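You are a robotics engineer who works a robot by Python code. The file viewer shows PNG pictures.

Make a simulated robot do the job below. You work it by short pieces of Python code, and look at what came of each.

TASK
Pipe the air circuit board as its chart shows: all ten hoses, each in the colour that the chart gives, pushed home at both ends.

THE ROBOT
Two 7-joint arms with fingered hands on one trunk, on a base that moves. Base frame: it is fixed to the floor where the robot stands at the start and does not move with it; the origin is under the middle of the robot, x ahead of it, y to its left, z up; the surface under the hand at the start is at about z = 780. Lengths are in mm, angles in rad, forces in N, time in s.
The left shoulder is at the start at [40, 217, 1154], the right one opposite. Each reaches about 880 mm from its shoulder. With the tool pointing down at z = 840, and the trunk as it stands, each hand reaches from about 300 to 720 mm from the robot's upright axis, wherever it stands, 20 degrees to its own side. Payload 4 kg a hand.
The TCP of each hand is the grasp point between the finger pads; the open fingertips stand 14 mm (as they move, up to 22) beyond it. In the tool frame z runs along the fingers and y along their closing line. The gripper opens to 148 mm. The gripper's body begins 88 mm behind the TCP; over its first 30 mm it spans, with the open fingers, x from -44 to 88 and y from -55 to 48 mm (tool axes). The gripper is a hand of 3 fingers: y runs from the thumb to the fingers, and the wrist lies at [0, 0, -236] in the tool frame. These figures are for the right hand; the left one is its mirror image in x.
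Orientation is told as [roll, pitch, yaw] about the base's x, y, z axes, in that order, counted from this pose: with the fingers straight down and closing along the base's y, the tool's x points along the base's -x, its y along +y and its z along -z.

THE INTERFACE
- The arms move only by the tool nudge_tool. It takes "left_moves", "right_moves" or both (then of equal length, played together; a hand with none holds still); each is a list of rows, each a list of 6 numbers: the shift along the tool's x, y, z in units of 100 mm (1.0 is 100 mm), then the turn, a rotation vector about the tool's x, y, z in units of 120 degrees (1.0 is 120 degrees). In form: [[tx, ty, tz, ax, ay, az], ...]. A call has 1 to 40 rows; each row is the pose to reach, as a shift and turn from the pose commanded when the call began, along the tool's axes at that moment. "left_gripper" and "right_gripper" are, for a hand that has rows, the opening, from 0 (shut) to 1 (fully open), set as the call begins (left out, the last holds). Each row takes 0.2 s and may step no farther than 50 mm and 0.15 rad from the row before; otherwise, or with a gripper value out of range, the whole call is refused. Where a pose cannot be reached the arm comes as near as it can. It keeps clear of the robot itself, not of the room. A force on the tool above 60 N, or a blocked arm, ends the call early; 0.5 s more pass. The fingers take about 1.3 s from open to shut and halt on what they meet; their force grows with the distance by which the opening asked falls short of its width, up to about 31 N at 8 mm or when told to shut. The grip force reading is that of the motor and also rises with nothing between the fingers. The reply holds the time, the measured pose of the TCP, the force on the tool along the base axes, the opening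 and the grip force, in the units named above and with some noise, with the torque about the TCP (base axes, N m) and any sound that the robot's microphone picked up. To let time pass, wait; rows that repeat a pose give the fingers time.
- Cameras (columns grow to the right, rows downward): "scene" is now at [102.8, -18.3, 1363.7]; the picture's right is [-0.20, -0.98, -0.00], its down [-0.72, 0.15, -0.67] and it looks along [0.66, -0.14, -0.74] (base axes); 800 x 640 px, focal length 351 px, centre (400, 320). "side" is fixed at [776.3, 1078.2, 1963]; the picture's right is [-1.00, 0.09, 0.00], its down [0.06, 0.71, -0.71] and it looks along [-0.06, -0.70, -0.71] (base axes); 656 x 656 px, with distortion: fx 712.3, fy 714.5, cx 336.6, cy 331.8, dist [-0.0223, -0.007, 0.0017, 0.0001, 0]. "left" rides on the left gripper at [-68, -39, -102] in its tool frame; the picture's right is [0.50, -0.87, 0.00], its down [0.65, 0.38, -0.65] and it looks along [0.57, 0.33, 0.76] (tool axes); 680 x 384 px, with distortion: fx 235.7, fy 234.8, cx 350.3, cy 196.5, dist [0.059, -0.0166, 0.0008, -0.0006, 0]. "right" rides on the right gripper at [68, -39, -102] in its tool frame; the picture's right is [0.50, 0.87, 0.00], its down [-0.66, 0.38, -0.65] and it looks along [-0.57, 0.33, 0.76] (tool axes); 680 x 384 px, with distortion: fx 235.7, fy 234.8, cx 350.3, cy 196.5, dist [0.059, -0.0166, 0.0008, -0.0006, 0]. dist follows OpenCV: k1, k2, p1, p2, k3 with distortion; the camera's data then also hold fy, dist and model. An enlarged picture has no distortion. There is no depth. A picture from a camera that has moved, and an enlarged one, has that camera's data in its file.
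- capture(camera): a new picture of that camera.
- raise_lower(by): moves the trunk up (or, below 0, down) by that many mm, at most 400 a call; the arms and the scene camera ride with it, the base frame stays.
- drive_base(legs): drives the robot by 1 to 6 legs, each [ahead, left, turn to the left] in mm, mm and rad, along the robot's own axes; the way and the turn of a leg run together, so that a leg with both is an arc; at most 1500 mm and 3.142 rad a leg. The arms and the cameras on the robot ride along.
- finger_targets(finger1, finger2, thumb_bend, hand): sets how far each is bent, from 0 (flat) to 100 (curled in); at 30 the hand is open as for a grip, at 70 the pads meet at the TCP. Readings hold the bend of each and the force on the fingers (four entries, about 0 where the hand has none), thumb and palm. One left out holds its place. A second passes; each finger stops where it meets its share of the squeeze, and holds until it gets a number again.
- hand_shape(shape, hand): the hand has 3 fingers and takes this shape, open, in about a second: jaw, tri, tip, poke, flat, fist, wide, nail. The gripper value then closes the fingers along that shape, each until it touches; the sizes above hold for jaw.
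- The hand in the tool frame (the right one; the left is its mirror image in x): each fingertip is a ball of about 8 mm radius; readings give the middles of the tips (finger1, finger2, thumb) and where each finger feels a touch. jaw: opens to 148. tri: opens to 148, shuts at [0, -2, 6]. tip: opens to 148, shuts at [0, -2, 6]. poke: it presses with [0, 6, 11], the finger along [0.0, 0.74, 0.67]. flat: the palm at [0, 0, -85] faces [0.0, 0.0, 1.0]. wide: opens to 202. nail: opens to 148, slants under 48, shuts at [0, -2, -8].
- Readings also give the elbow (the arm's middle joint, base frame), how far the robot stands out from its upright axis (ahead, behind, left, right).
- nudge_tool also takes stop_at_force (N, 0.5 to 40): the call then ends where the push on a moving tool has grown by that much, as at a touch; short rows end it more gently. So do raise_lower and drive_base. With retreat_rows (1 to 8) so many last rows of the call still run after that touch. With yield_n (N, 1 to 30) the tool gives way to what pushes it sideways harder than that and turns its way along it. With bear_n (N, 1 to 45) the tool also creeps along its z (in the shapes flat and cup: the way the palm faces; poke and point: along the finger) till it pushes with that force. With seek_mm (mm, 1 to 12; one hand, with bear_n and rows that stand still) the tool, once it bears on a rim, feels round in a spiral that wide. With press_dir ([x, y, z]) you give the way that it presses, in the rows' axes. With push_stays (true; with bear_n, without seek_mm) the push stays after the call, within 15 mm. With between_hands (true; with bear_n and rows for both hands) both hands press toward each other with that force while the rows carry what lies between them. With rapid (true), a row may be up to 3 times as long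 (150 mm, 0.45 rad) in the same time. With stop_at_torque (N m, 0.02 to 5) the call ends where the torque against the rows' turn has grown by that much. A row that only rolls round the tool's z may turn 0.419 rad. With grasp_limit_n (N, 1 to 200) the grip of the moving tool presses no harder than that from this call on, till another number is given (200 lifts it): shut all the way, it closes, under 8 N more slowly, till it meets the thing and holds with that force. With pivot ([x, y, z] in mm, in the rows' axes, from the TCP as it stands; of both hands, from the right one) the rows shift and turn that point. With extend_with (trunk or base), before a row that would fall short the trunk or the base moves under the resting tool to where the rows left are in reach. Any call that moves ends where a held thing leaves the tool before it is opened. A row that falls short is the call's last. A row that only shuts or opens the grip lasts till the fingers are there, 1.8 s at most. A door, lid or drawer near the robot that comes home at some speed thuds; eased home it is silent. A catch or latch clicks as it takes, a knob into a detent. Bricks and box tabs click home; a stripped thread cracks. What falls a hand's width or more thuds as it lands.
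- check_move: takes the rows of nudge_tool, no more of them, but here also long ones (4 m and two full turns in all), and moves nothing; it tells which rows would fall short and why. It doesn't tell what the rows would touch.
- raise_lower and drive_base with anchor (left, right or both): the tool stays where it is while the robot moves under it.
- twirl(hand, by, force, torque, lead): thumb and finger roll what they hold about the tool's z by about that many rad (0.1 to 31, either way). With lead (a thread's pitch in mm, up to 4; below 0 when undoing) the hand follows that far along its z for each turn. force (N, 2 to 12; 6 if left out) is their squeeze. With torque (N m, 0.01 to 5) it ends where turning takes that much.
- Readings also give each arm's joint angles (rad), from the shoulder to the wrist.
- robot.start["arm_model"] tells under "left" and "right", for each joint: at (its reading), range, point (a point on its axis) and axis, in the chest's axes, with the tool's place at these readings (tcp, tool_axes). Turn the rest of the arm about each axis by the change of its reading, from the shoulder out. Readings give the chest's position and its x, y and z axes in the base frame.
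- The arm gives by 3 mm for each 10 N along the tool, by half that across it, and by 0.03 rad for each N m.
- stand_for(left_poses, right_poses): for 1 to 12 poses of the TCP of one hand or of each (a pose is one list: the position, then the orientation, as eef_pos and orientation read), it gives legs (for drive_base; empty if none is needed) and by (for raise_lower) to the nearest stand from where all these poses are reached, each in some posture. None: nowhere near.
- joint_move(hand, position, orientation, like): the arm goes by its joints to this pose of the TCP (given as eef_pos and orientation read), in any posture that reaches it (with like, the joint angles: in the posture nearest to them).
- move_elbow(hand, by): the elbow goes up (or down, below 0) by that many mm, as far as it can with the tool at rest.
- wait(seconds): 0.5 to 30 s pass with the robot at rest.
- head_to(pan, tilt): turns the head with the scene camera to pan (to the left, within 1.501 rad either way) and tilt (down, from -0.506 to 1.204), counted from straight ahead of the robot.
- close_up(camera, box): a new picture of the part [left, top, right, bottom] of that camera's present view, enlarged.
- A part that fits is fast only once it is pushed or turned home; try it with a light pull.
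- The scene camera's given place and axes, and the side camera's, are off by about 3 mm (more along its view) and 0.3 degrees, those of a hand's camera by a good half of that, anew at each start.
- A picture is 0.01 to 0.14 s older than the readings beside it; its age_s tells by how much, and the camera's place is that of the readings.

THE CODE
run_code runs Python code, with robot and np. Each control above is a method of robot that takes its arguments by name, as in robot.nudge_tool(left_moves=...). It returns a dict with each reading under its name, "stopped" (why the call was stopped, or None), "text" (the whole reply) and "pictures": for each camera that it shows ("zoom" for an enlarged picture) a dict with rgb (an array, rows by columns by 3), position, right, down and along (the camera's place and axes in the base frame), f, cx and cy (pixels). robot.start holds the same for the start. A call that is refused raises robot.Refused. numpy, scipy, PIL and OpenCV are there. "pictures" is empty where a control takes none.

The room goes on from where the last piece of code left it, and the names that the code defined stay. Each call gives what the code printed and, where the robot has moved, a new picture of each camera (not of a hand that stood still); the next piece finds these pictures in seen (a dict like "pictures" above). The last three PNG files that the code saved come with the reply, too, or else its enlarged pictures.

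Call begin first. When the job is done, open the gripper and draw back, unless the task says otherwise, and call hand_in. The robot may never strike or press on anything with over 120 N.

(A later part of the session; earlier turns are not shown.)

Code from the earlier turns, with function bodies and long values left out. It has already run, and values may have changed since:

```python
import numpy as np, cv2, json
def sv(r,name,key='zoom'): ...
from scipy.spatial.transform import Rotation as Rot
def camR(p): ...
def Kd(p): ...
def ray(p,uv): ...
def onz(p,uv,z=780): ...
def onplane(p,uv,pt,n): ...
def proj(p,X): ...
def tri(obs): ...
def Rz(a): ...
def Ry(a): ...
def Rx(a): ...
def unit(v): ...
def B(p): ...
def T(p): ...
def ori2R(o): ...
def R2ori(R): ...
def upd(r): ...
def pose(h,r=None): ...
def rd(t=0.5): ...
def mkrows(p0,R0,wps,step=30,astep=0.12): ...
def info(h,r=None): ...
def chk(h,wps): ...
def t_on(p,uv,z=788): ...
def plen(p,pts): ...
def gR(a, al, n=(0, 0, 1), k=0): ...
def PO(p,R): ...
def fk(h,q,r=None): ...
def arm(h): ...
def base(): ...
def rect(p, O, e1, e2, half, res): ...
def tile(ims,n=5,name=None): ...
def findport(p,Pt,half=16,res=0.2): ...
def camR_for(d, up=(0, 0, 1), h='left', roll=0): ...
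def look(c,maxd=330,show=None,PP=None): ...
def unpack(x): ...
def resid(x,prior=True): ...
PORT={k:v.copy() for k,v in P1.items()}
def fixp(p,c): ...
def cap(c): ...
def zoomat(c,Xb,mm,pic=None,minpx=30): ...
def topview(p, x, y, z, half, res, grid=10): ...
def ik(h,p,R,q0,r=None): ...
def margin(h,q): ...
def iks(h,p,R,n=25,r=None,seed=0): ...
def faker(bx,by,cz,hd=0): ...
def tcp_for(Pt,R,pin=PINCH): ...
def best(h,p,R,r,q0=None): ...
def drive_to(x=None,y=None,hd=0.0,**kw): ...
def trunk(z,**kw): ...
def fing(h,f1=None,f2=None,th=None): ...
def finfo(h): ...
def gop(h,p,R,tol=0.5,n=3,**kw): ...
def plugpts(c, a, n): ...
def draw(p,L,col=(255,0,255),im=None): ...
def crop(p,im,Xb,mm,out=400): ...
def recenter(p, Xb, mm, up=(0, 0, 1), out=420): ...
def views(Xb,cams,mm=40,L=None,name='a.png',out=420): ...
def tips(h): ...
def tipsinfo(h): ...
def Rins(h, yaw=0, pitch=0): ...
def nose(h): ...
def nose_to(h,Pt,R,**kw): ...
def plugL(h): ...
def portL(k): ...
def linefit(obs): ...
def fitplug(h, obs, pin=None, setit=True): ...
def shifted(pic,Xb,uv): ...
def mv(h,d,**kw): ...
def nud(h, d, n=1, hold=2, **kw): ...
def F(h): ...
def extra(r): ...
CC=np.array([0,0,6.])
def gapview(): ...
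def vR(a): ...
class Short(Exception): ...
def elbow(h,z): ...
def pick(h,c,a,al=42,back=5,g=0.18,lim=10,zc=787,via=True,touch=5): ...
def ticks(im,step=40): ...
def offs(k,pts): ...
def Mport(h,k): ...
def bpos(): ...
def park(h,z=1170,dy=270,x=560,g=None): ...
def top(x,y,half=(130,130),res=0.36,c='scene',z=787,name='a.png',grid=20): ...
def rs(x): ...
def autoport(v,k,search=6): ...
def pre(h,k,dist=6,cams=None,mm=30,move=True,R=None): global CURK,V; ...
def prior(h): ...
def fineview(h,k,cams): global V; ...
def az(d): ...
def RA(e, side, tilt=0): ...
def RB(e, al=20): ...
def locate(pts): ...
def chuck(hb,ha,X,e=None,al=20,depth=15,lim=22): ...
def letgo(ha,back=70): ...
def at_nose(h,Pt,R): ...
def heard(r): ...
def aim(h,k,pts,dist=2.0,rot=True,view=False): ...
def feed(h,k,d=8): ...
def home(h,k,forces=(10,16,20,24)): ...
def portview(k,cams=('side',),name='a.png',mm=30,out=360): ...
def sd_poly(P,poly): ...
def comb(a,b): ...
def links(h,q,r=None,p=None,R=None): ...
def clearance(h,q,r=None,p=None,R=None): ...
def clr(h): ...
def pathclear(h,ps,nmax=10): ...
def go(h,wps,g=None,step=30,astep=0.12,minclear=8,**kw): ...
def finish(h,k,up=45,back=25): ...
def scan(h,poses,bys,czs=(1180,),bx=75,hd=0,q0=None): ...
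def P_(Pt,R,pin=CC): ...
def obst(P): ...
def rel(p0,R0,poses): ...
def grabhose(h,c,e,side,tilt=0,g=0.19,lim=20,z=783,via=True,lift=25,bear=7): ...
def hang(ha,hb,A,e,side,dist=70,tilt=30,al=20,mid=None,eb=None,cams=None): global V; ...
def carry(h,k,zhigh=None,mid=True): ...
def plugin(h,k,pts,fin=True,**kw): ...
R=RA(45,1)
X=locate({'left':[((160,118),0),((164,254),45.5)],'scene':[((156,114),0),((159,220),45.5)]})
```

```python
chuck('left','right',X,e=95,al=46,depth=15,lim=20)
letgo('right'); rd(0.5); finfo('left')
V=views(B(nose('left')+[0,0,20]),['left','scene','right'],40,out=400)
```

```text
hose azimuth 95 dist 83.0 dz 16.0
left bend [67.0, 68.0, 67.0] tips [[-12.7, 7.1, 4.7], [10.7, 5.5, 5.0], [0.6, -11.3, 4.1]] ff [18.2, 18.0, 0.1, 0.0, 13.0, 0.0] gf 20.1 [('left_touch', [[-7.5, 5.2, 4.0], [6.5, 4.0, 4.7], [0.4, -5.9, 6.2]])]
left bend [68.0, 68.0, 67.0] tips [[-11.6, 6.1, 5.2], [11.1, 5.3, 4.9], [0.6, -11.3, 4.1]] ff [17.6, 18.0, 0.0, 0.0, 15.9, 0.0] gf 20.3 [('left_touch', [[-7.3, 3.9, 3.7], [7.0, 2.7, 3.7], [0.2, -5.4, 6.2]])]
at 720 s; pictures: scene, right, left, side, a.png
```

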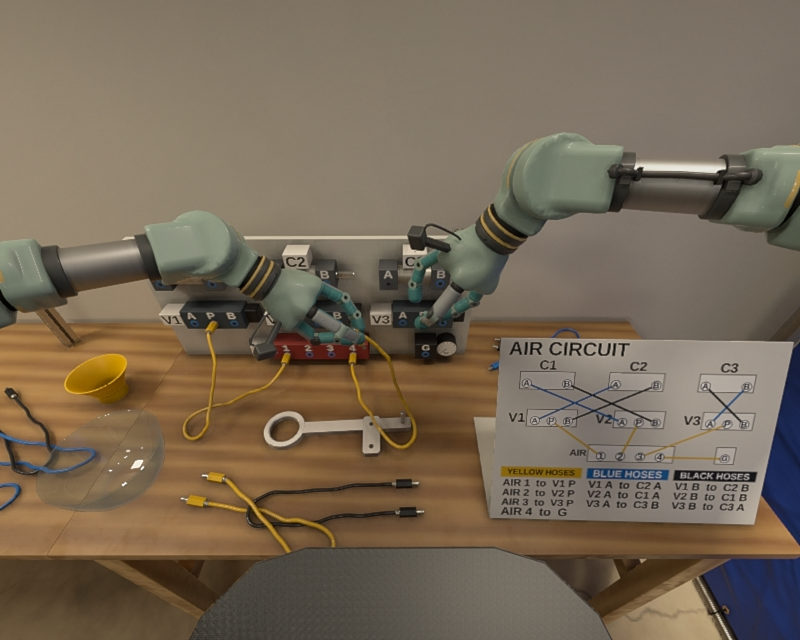

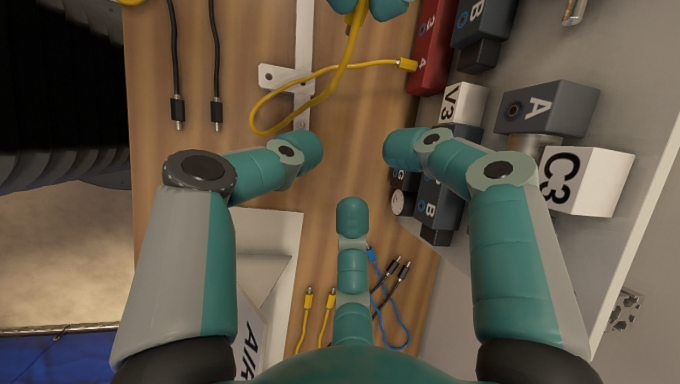

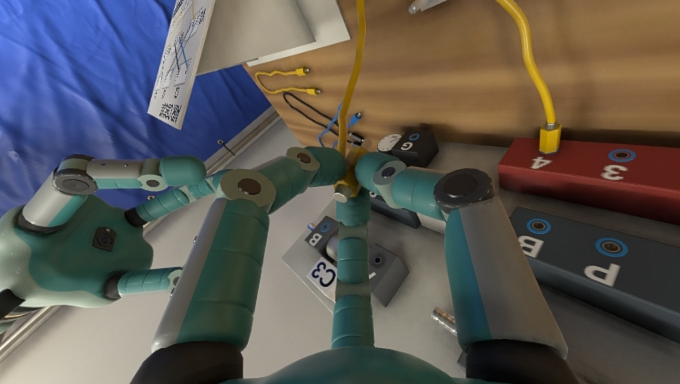

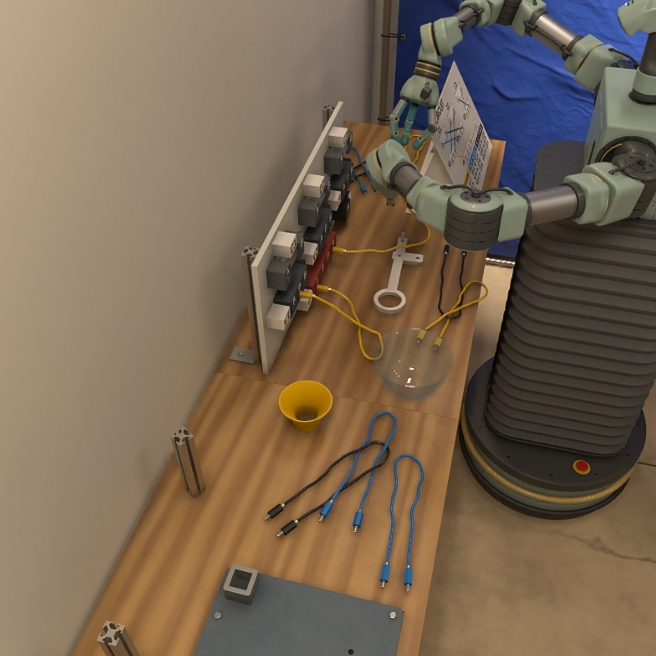

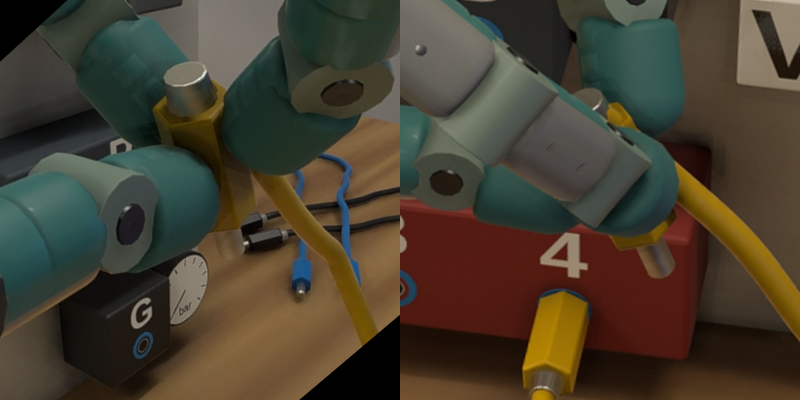

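```python
H=fitplug('left',[(V['left'],(186,76),46),(V['left'],(232,252),0.4),(V['scene'],(190,98),46),(V['scene'],(260,269),0.4)])
print('slant',np.degrees(np.arccos(H['ax'][2])))
scan('left',[at_nose('left',PORT['G']+[d,0,0],Rins('left')) for d in (-28,-6,12)],[-232,-300])
```

```text
nose [ -0.63 -12.28  35.14] ax [-0.05 -0.46  0.88] world [ 608.39 -168.61  981.98] [-0.02 -0.32 -0.95] res 0.09
slant 27.810258375698783
left -232 1180 ok m0.47 q7 -0.7 elz 1052 pin (10, 'body') | ok m0.46 q7 -0.8 elz 1052 pin (14, 'body') | ok m0.45 q7 -0.8 elz 1052 pin (25, 'body')
left -300 1180 ok m0.60 q7 -0.7 elz 1057 pin (10, 'body') | ok m0.62 q7 -0.8 elz 1057 pin (14, 'body') | ok m0.63 q7 -0.8 elz 1057 pin (25, 'body')
at 720 s; pictures: none, as the robot has not moved
```

```python
go('right',[(B([600,-330,1170]),RA(65,1,30)),(B([560,-470,1210]),RA(60,1,30))],quiet=True); clr('right')
def carry(h,k,zhigh=None,back=28,xin=700):
    Ri=Rins(h); p,R=pose(h); n=nose(h); P=PORT[k]; zh=zhigh or max(P[2]+70,960)
    Rm=R@Rot.from_rotvec(Rot.from_matrix(R.T@Ri).as_rotvec()*0.55).as_matrix()
    w=[at_nose(h,[min(n[0],650),(n[1]+P[1])/2,max(zh,(n[2]+zh)/2)],Rm),at_nose(h,[xin,P[1],zh],Ri),at_nose(h,P-[back,0,0],Ri)]
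    go(h,w,step=20,astep=0.08,quiet=True); arm(h); clr(h)
h='left';Ri=Rins(h); p,R=pose(h); n=nose(h); P=PORT['G']
Rm=R@Rot.from_rotvec(Rot.from_matrix(R.T@Ri).as_rotvec()*0.55).as_matrix()
go(h,[at_nose(h,[650,-225,975],Rm),at_nose(h,[715,P[1],950],Ri),at_nose(h,[728,P[1],880],Ri)],step=20,astep=0.08,quiet=True); arm(h); clr(h)
V=views(B([650,-260,840]),['left','side','scene'],130,out=400)
```

```text
right clear {}
left q [1.553, -0.021, -2.21, 1.658, 0.836, -1.62, -0.48] elbow [ 482.  -43. 1164.] wrist [ 481. -268.  997.]
left clear {'chart': (48, 'body'), 'pin': (65, 'body')}
at 732 s; pictures: scene, right, left, side, a.png
```

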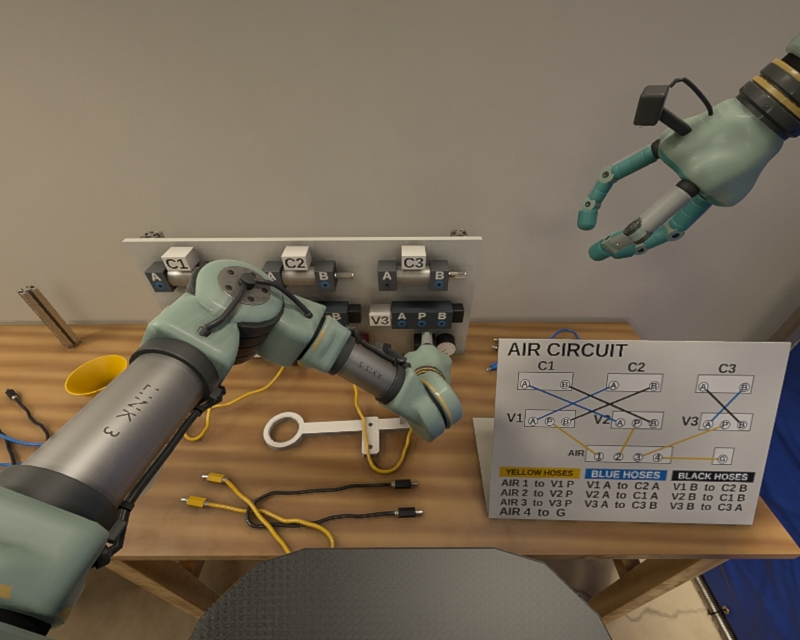

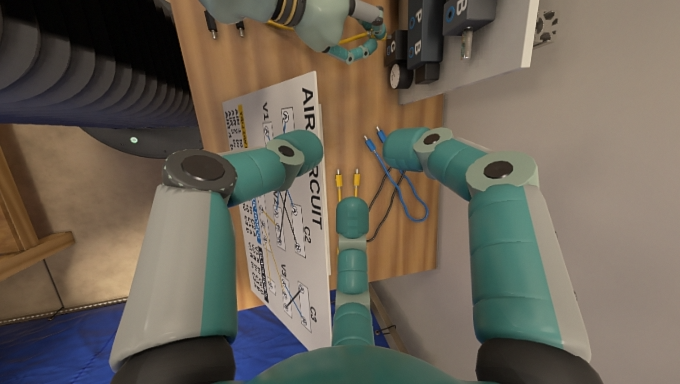

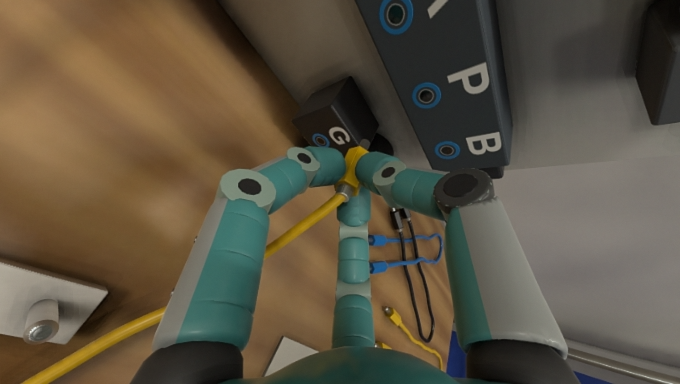

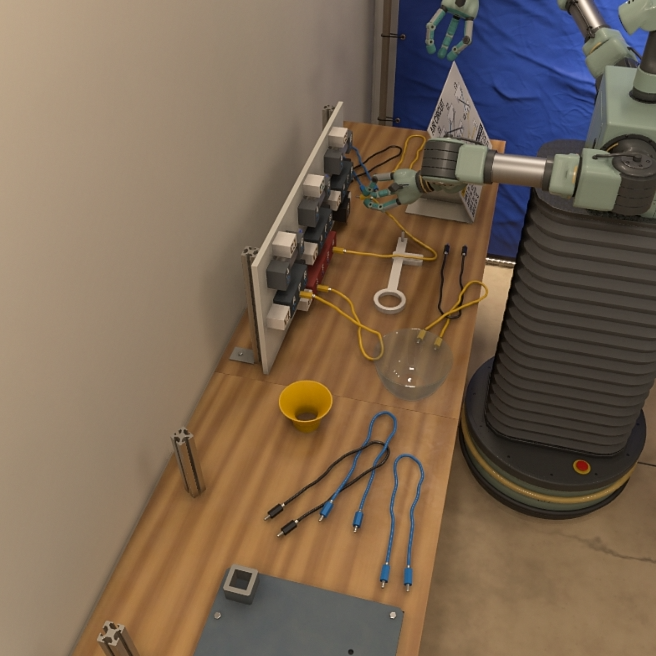

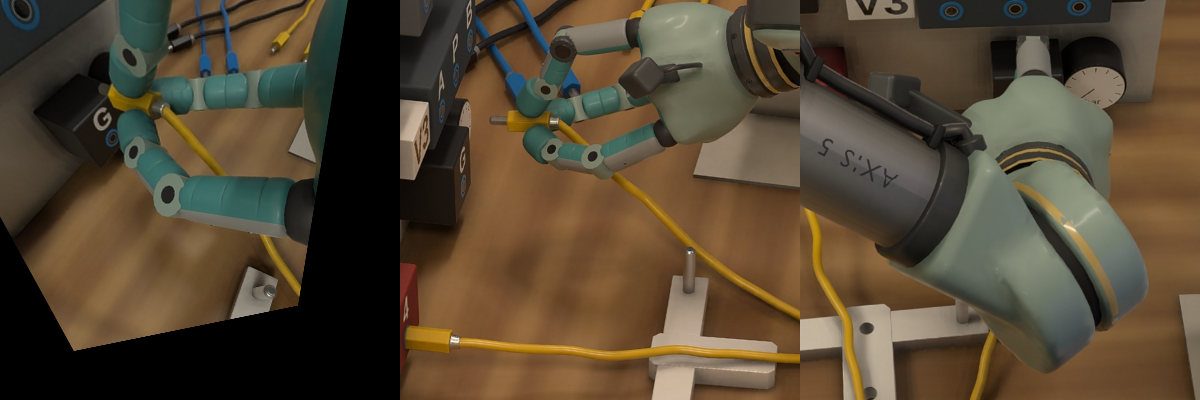

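```python
go('left',[at_nose('left',PORT['G']-[14,0,-15],Rins('left'))],step=10,quiet=True,stop_at_force=8)
pre('left','G',6); clr('left'); info('left')
```

```text
left port shift [10. -3.] 0.88 left port [138. 158.] nose [165. 175.] crimp [412. 356.]
side port [ 55. 218.] nose [100. 222.] crimp [459. 269.]
left clear {'chart': (46, 'body'), 'pin': (14, 'body'), 'tool': (42, 'body'), 'table': (55, 'body')}
left T [ 704.2 -283.2  827.6] z [ 0.89 -0.05 -0.46] y [-0.46  0.02 -0.89] F [ 0.3 -0.5 -0.3] w 12.2 gf 19.6 stop None
at 736 s; pictures: scene, left, side, a.png
```

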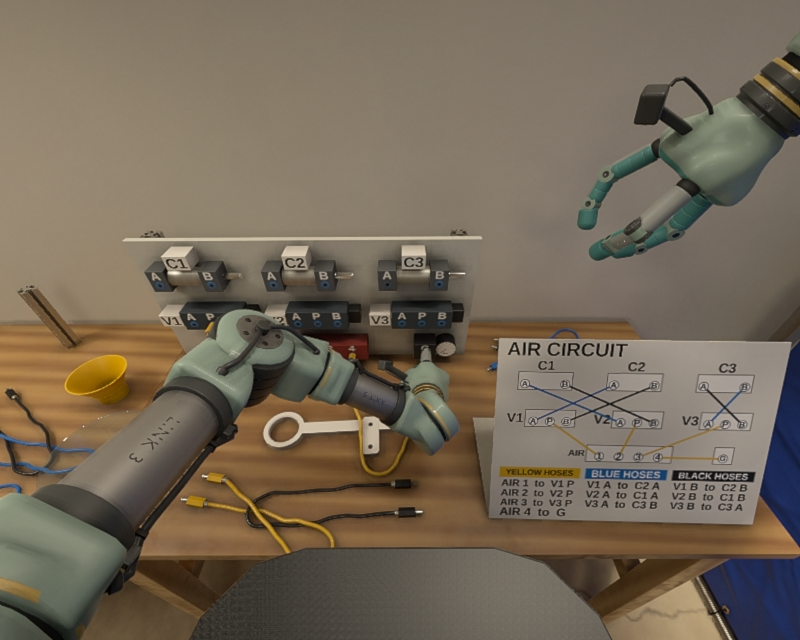

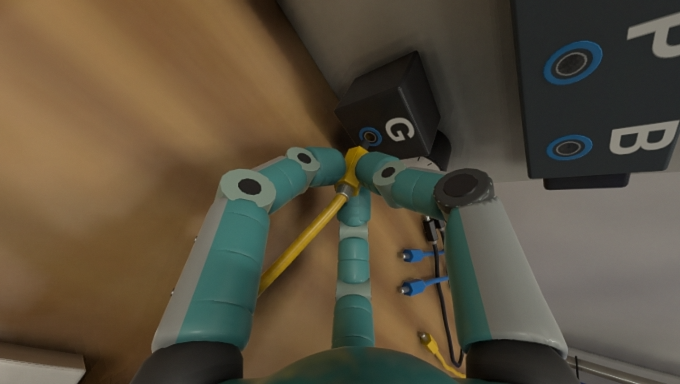

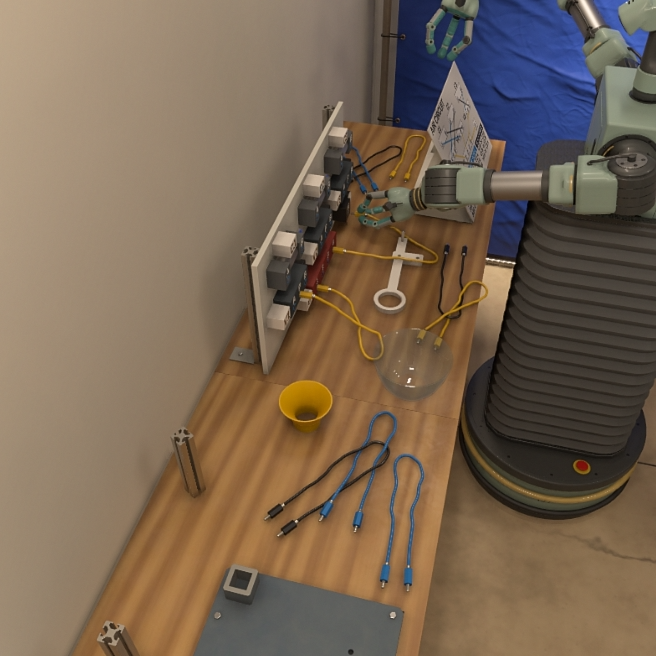

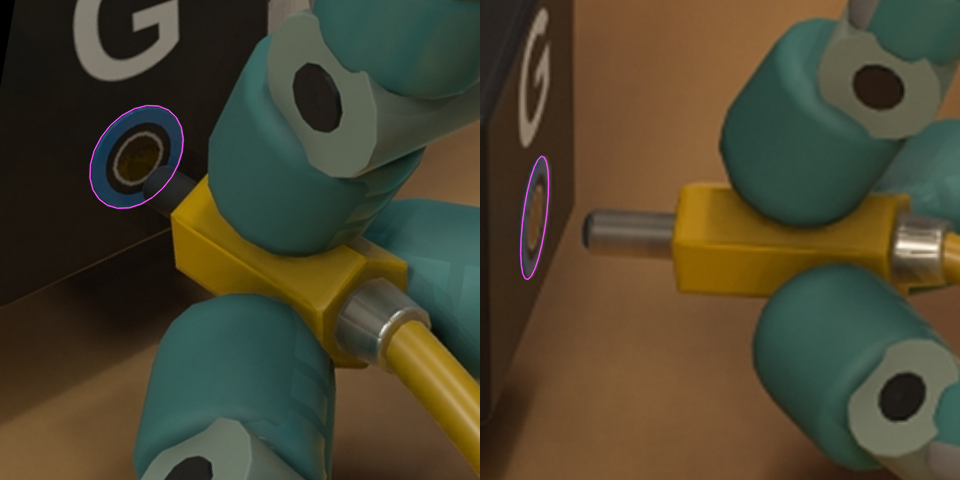

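```python
ok=plugin('left','G',{'left':[((157,180),0.4),((405,342),46)],'side':[((107,231),0.4),((196,236),12),((466,252),46)]},up=70,back=14)
portview('G',('side','left','scene'));
```

```text
nose [ -3.16 -12.46  33.58] ax [-0.05 -0.39  0.92] world [ 739.82 -281.82  823.21] [ 1.    0.   -0.07] res 0.25
tool z [ 0.92 -0.05 -0.4 ]
left clear {'chart': (43, 'body'), 'pin': (9, 'body'), 'tool': (32, 'body'), 'table': (45, 'body')}
feed [ 7.   0.4 -0.3] F [-2.8  0.4 -0.1] None []
10 [ 4.9 -0.8  0.4] [-6.5  0.8  0.2] [-0.02  0.01  0.04] None []
16 [10.8  0.1 -0.4] [-11.9   1.    0.5] [-0.02  0.05 -0.01] None ['heard: snap']
snap True
pull [ 4.3 -3.2 -0.4]
held True F after [ 0.4 -0.9  0.8]
at 751 s; pictures: scene, left, side, a.png
```

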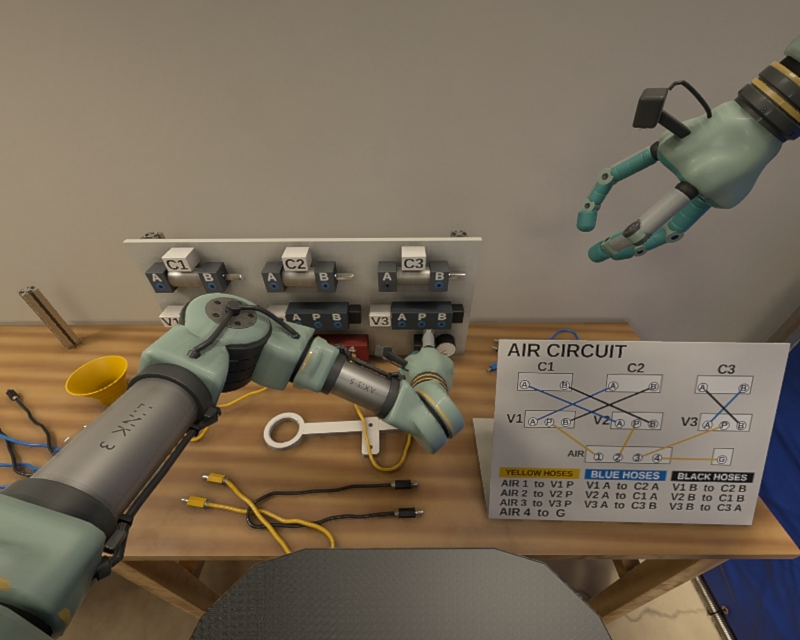

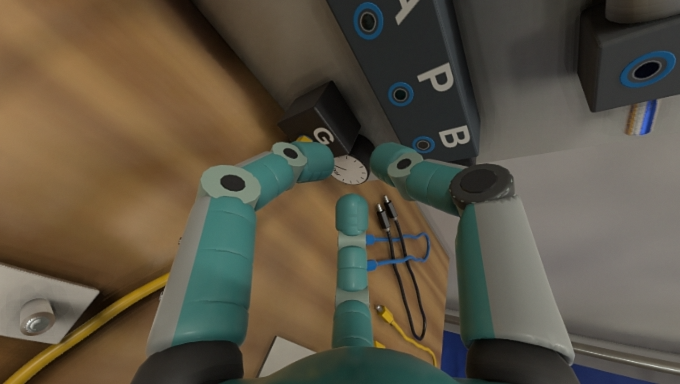

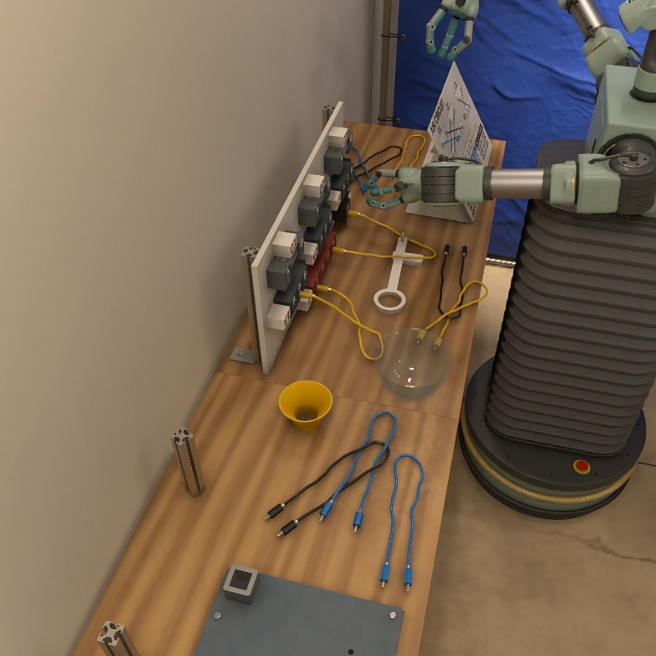

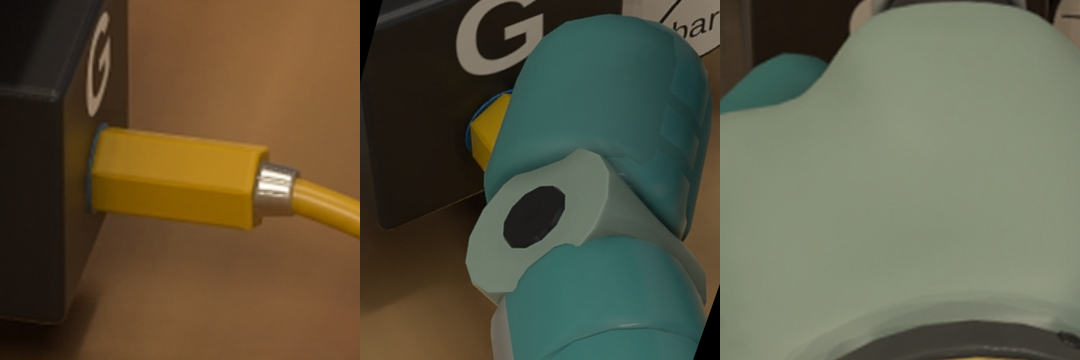

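```python
park('left',dy=420); 
top(440,-50,(150,260),0.45,name='a.png');
im=top(420,20,(80,110),0.25,c='side',name='b.png');im=top(420,20,(80,110),0.25,c='scene',name='c.png')
```

```text
at 756 s; pictures: scene, left, side, a.png, b.png, c.png
```

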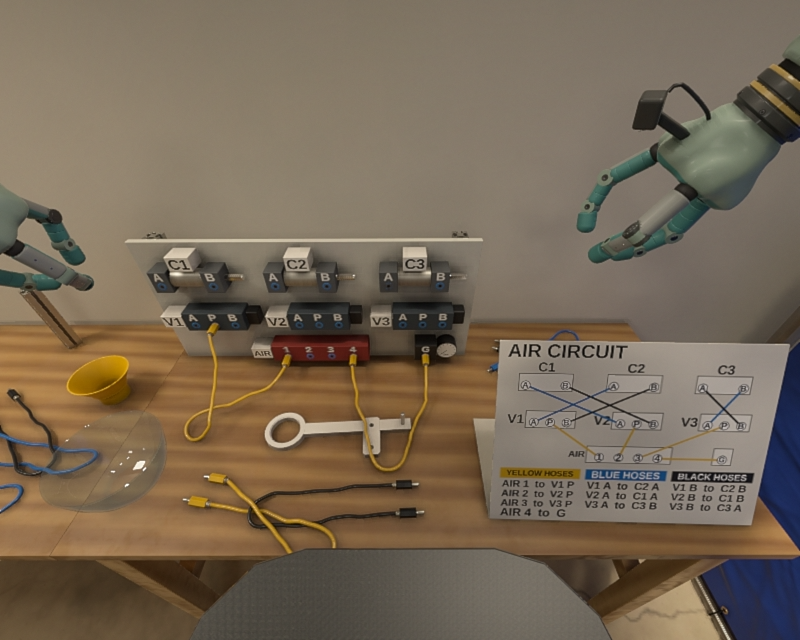

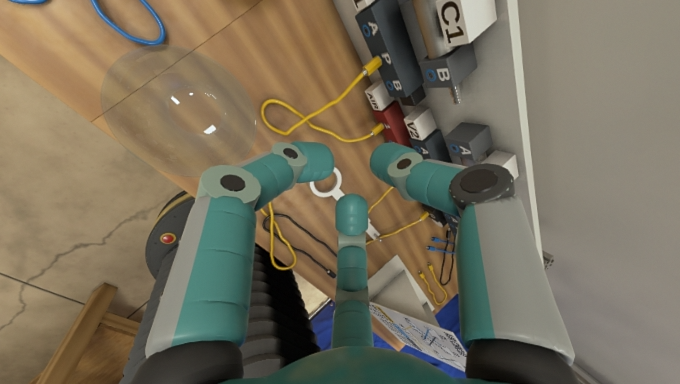

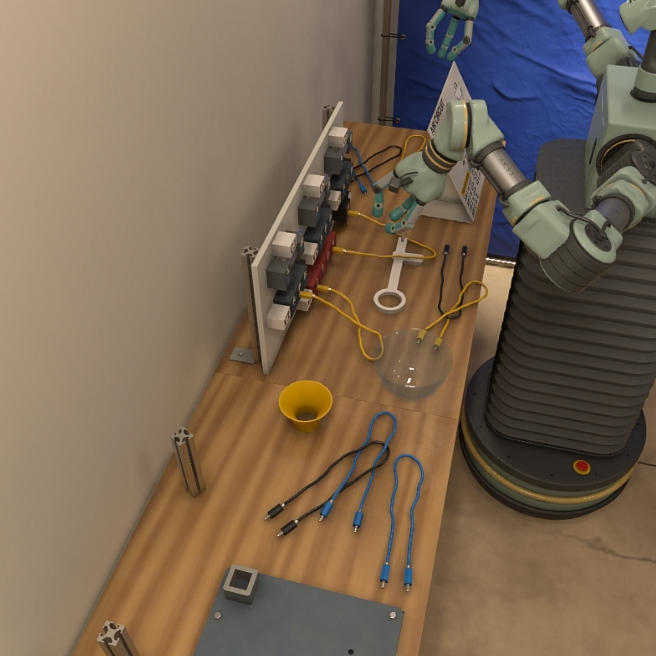

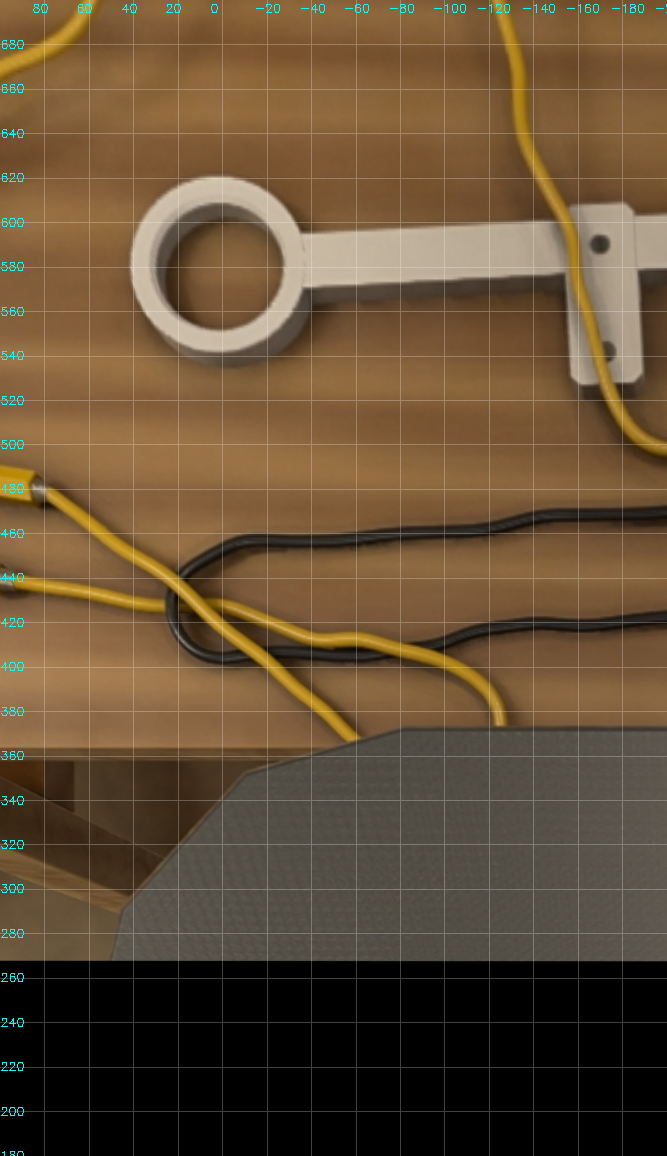

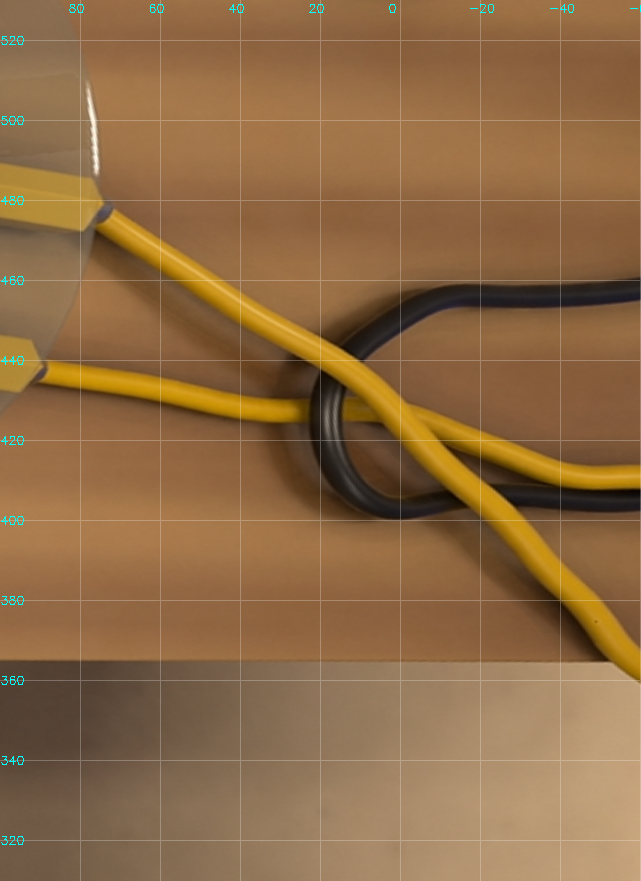

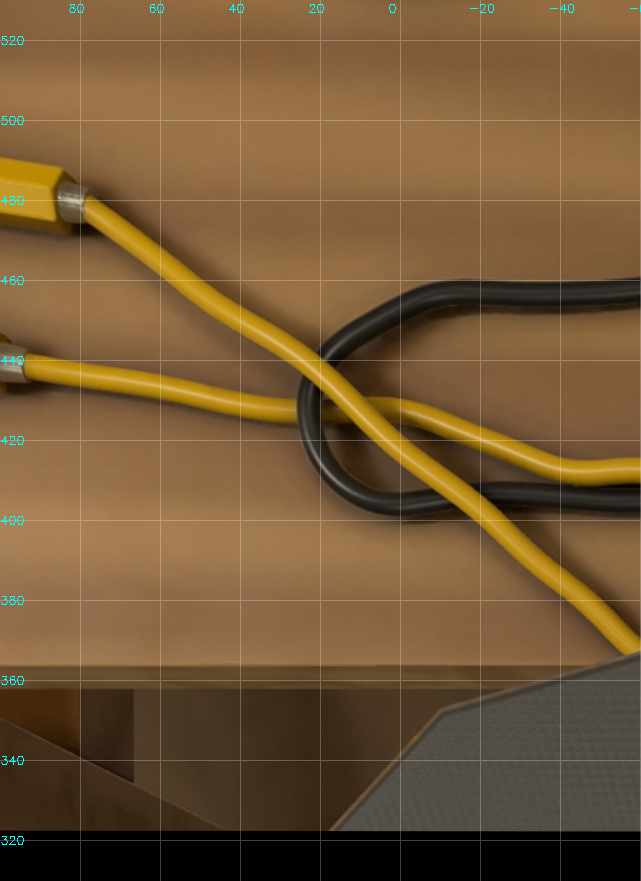

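```python
for by in (-232,-150,-80):
    scan('right',[P_([464,57,783],RA(52,-1)),P_([525,70,800],RA(45,-1)),P_([487,32,783],RA(42,-1)),(B([600,-110,1010]),RA(100,-1,30))],[by])
    scan('left',[P_([590,-30,1000],RB(100,35)),P_(PORT['A3']-[28,0,0],gR([1,0,0],18))],[by])
```

```text
right -232 1180 BAD m0.01 q7 -0.5 elz 1044 tool (82, 'body') | BAD m0.01 q7 -0.5 elz 1069 tool (90, 'body') | BAD m0.01 q7 -0.3 elz 1052 tool (77, 'body') | ok m0.24 q7 -2.1 elz 1270 board (67, 'cam')
left -232 1180 ok m0.32 q7 -0.6 elz 1260 board (117, 'body') | ok m0.79 q7 -0.9 elz 1017 tool (22, 'body')
right -150 1180 ok m0.02 q7 -0.5 elz 1123 bowl (57, 'body') | BAD m0.01 q7 -0.5 elz 1076 bowl (64, 'body') | ok m0.09 q7 -0.4 elz 1125 tool (77, 'body') | ok m0.23 q7 -2.2 elz 1278 board (67, 'cam')
left -150 1180 ok m0.44 q7 -0.5 elz 1275 board (117, 'body') | ok m0.71 q7 -0.8 elz 1017 tool (22, 'body')
right -80 1180 ok m0.22 q7 -0.4 elz 1131 bowl (57, 'body') | ok m0.16 q7 -0.5 elz 1144 bowl (59, 'body') | ok m0.29 q7 -0.3 elz 1133 tool (77, 'body') | ok m0.22 q7 -2.2 elz 1278 board (67, 'cam')
left -80 1180 ok m0.46 q7 -0.3 elz 1287 board (117, 'body') | ok m0.59 q7 -0.7 elz 1016 tool (22, 'body')
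at 756 s; pictures: none, as the robot has not moved
```

```python
drive_to(75,-60)
go('right',[(B([520,-250,1150]),RA(140,1,10))],quiet=True)
go('right',[(B([490,-120,1050]),RA(52,-1))],quiet=True,g=0.19)
R=RA(52,-1); go('right',[(tcp_for([464,57,900],R,CC),R)],quiet=True); arm('right'); clr('right')
top(450,50,(90,90),0.3,c='right',name='a.png');
```

```text
base [ 75.  -54.2] 0.001 chest z 1191.0
right q [1.302, -0.047, -1.422, 1.7, 2.086, -2.187, -0.005] elbow [ 468. -219. 1099.] wrist [ 460.   57. 1143.]
right clear {}
at 767 s; pictures: scene, right, left, side, a.png
```

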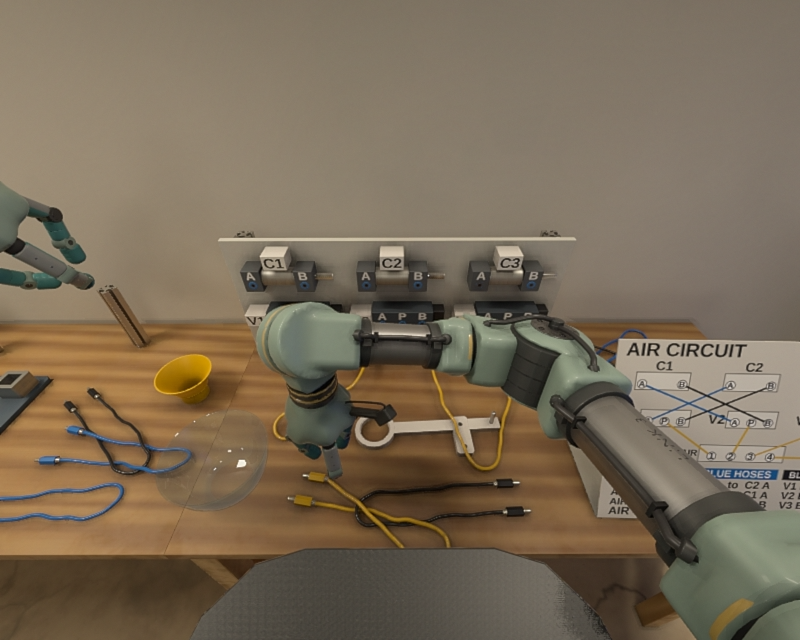

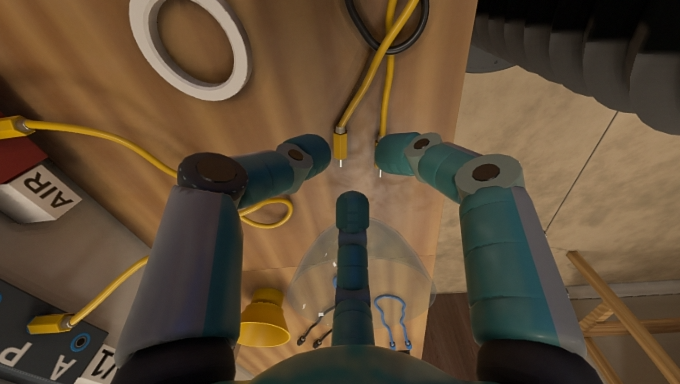

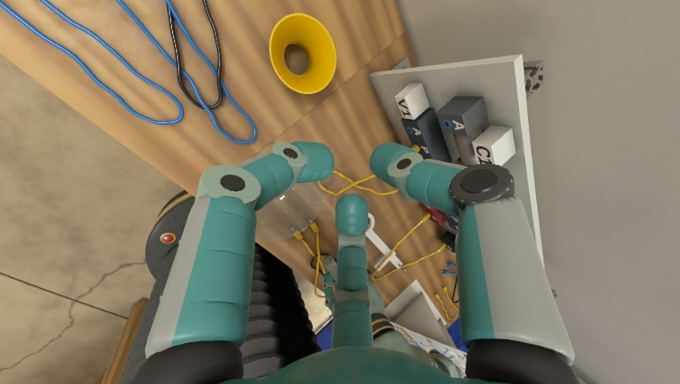

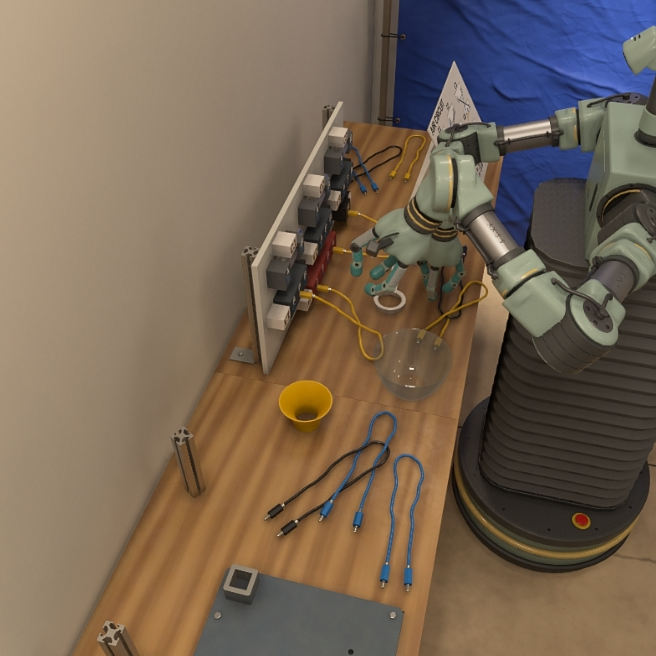

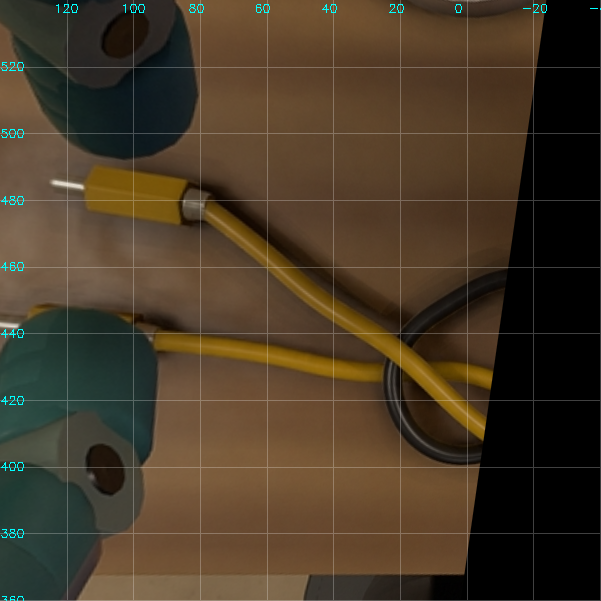

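```python
elbow('right',1170)
grabhose('right',(462,56),50,-1,via=False)
R=RA(42,-1)
go('right',[(tcp_for([526,72,815],R,CC),R)],step=10,quiet=True); clr('right')
V=views(B([480,40,790]),['right','side','scene'],110,out=400)
```

```text
right q [1.511, -0.04, -1.653, 1.702, 2.061, -1.806, -0.164] elbow [ 478. -222. 1164.] wrist [ 458.   56. 1141.]
down: tips [[440.8, 50.7, 788.9], [465.3, 79.8, 788.4], [479.3, 44.2, 789.6]] F [-0.3 -0.3  5.7] [0.8, 0.8, 0.0, 0.1, 0.7, 0.0]
shut z [788.8 789.7 789.7] [-0.4  0.2  7. ]
tips [[8.7, 5.3, 6.7], [-8.3, 6.0, 5.8], [0.0, -8.5, 5.8]] w 1.5 None
right clear {'bowl': (66, 'body')}
at 781 s; pictures: scene, right, side, a.png
```

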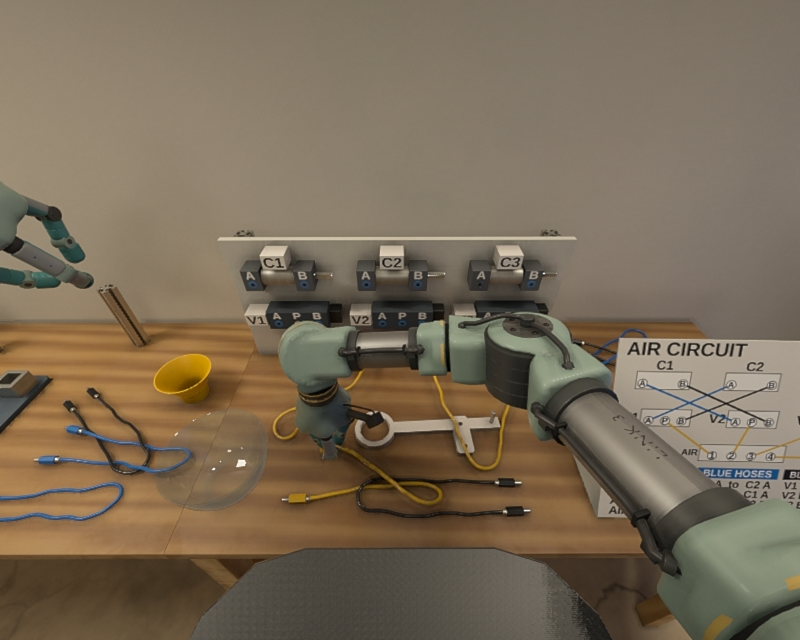

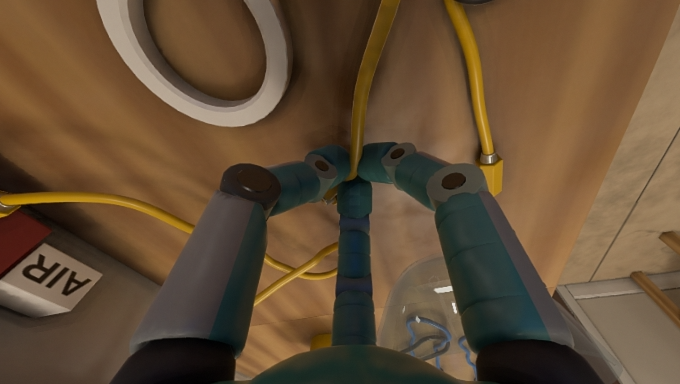

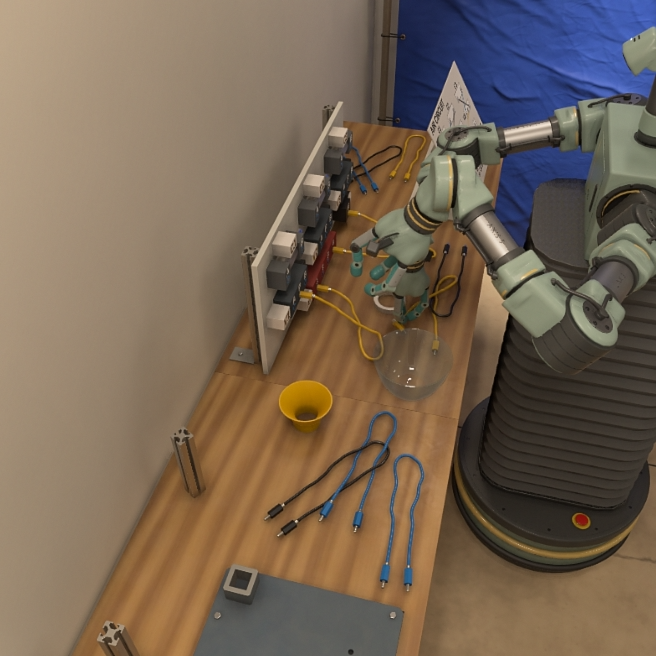

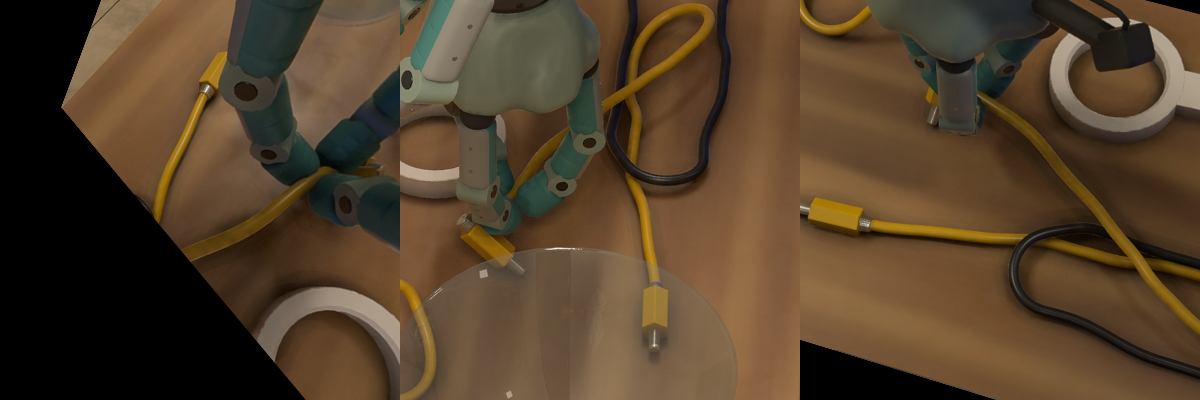

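```python
R=RA(42,-1)
go('right',[(tcp_for([530,76,791],R,CC),R)],step=6,quiet=True,stop_at_force=4)
nud('right',[0,0,0],hold=4,right_gripper=0.19)
go('right',[(tcp_for([530,76,840],R,CC),R),(tcp_for([500,30,905],R,CC),R)],step=15,quiet=True)
top(490,40,(110,110),0.3,c='right',name='a.png');top(490,20,(120,120),0.3,c='side',name='b.png');
```

```text
at 787 s; pictures: scene, right, side, a.png, b.png
```

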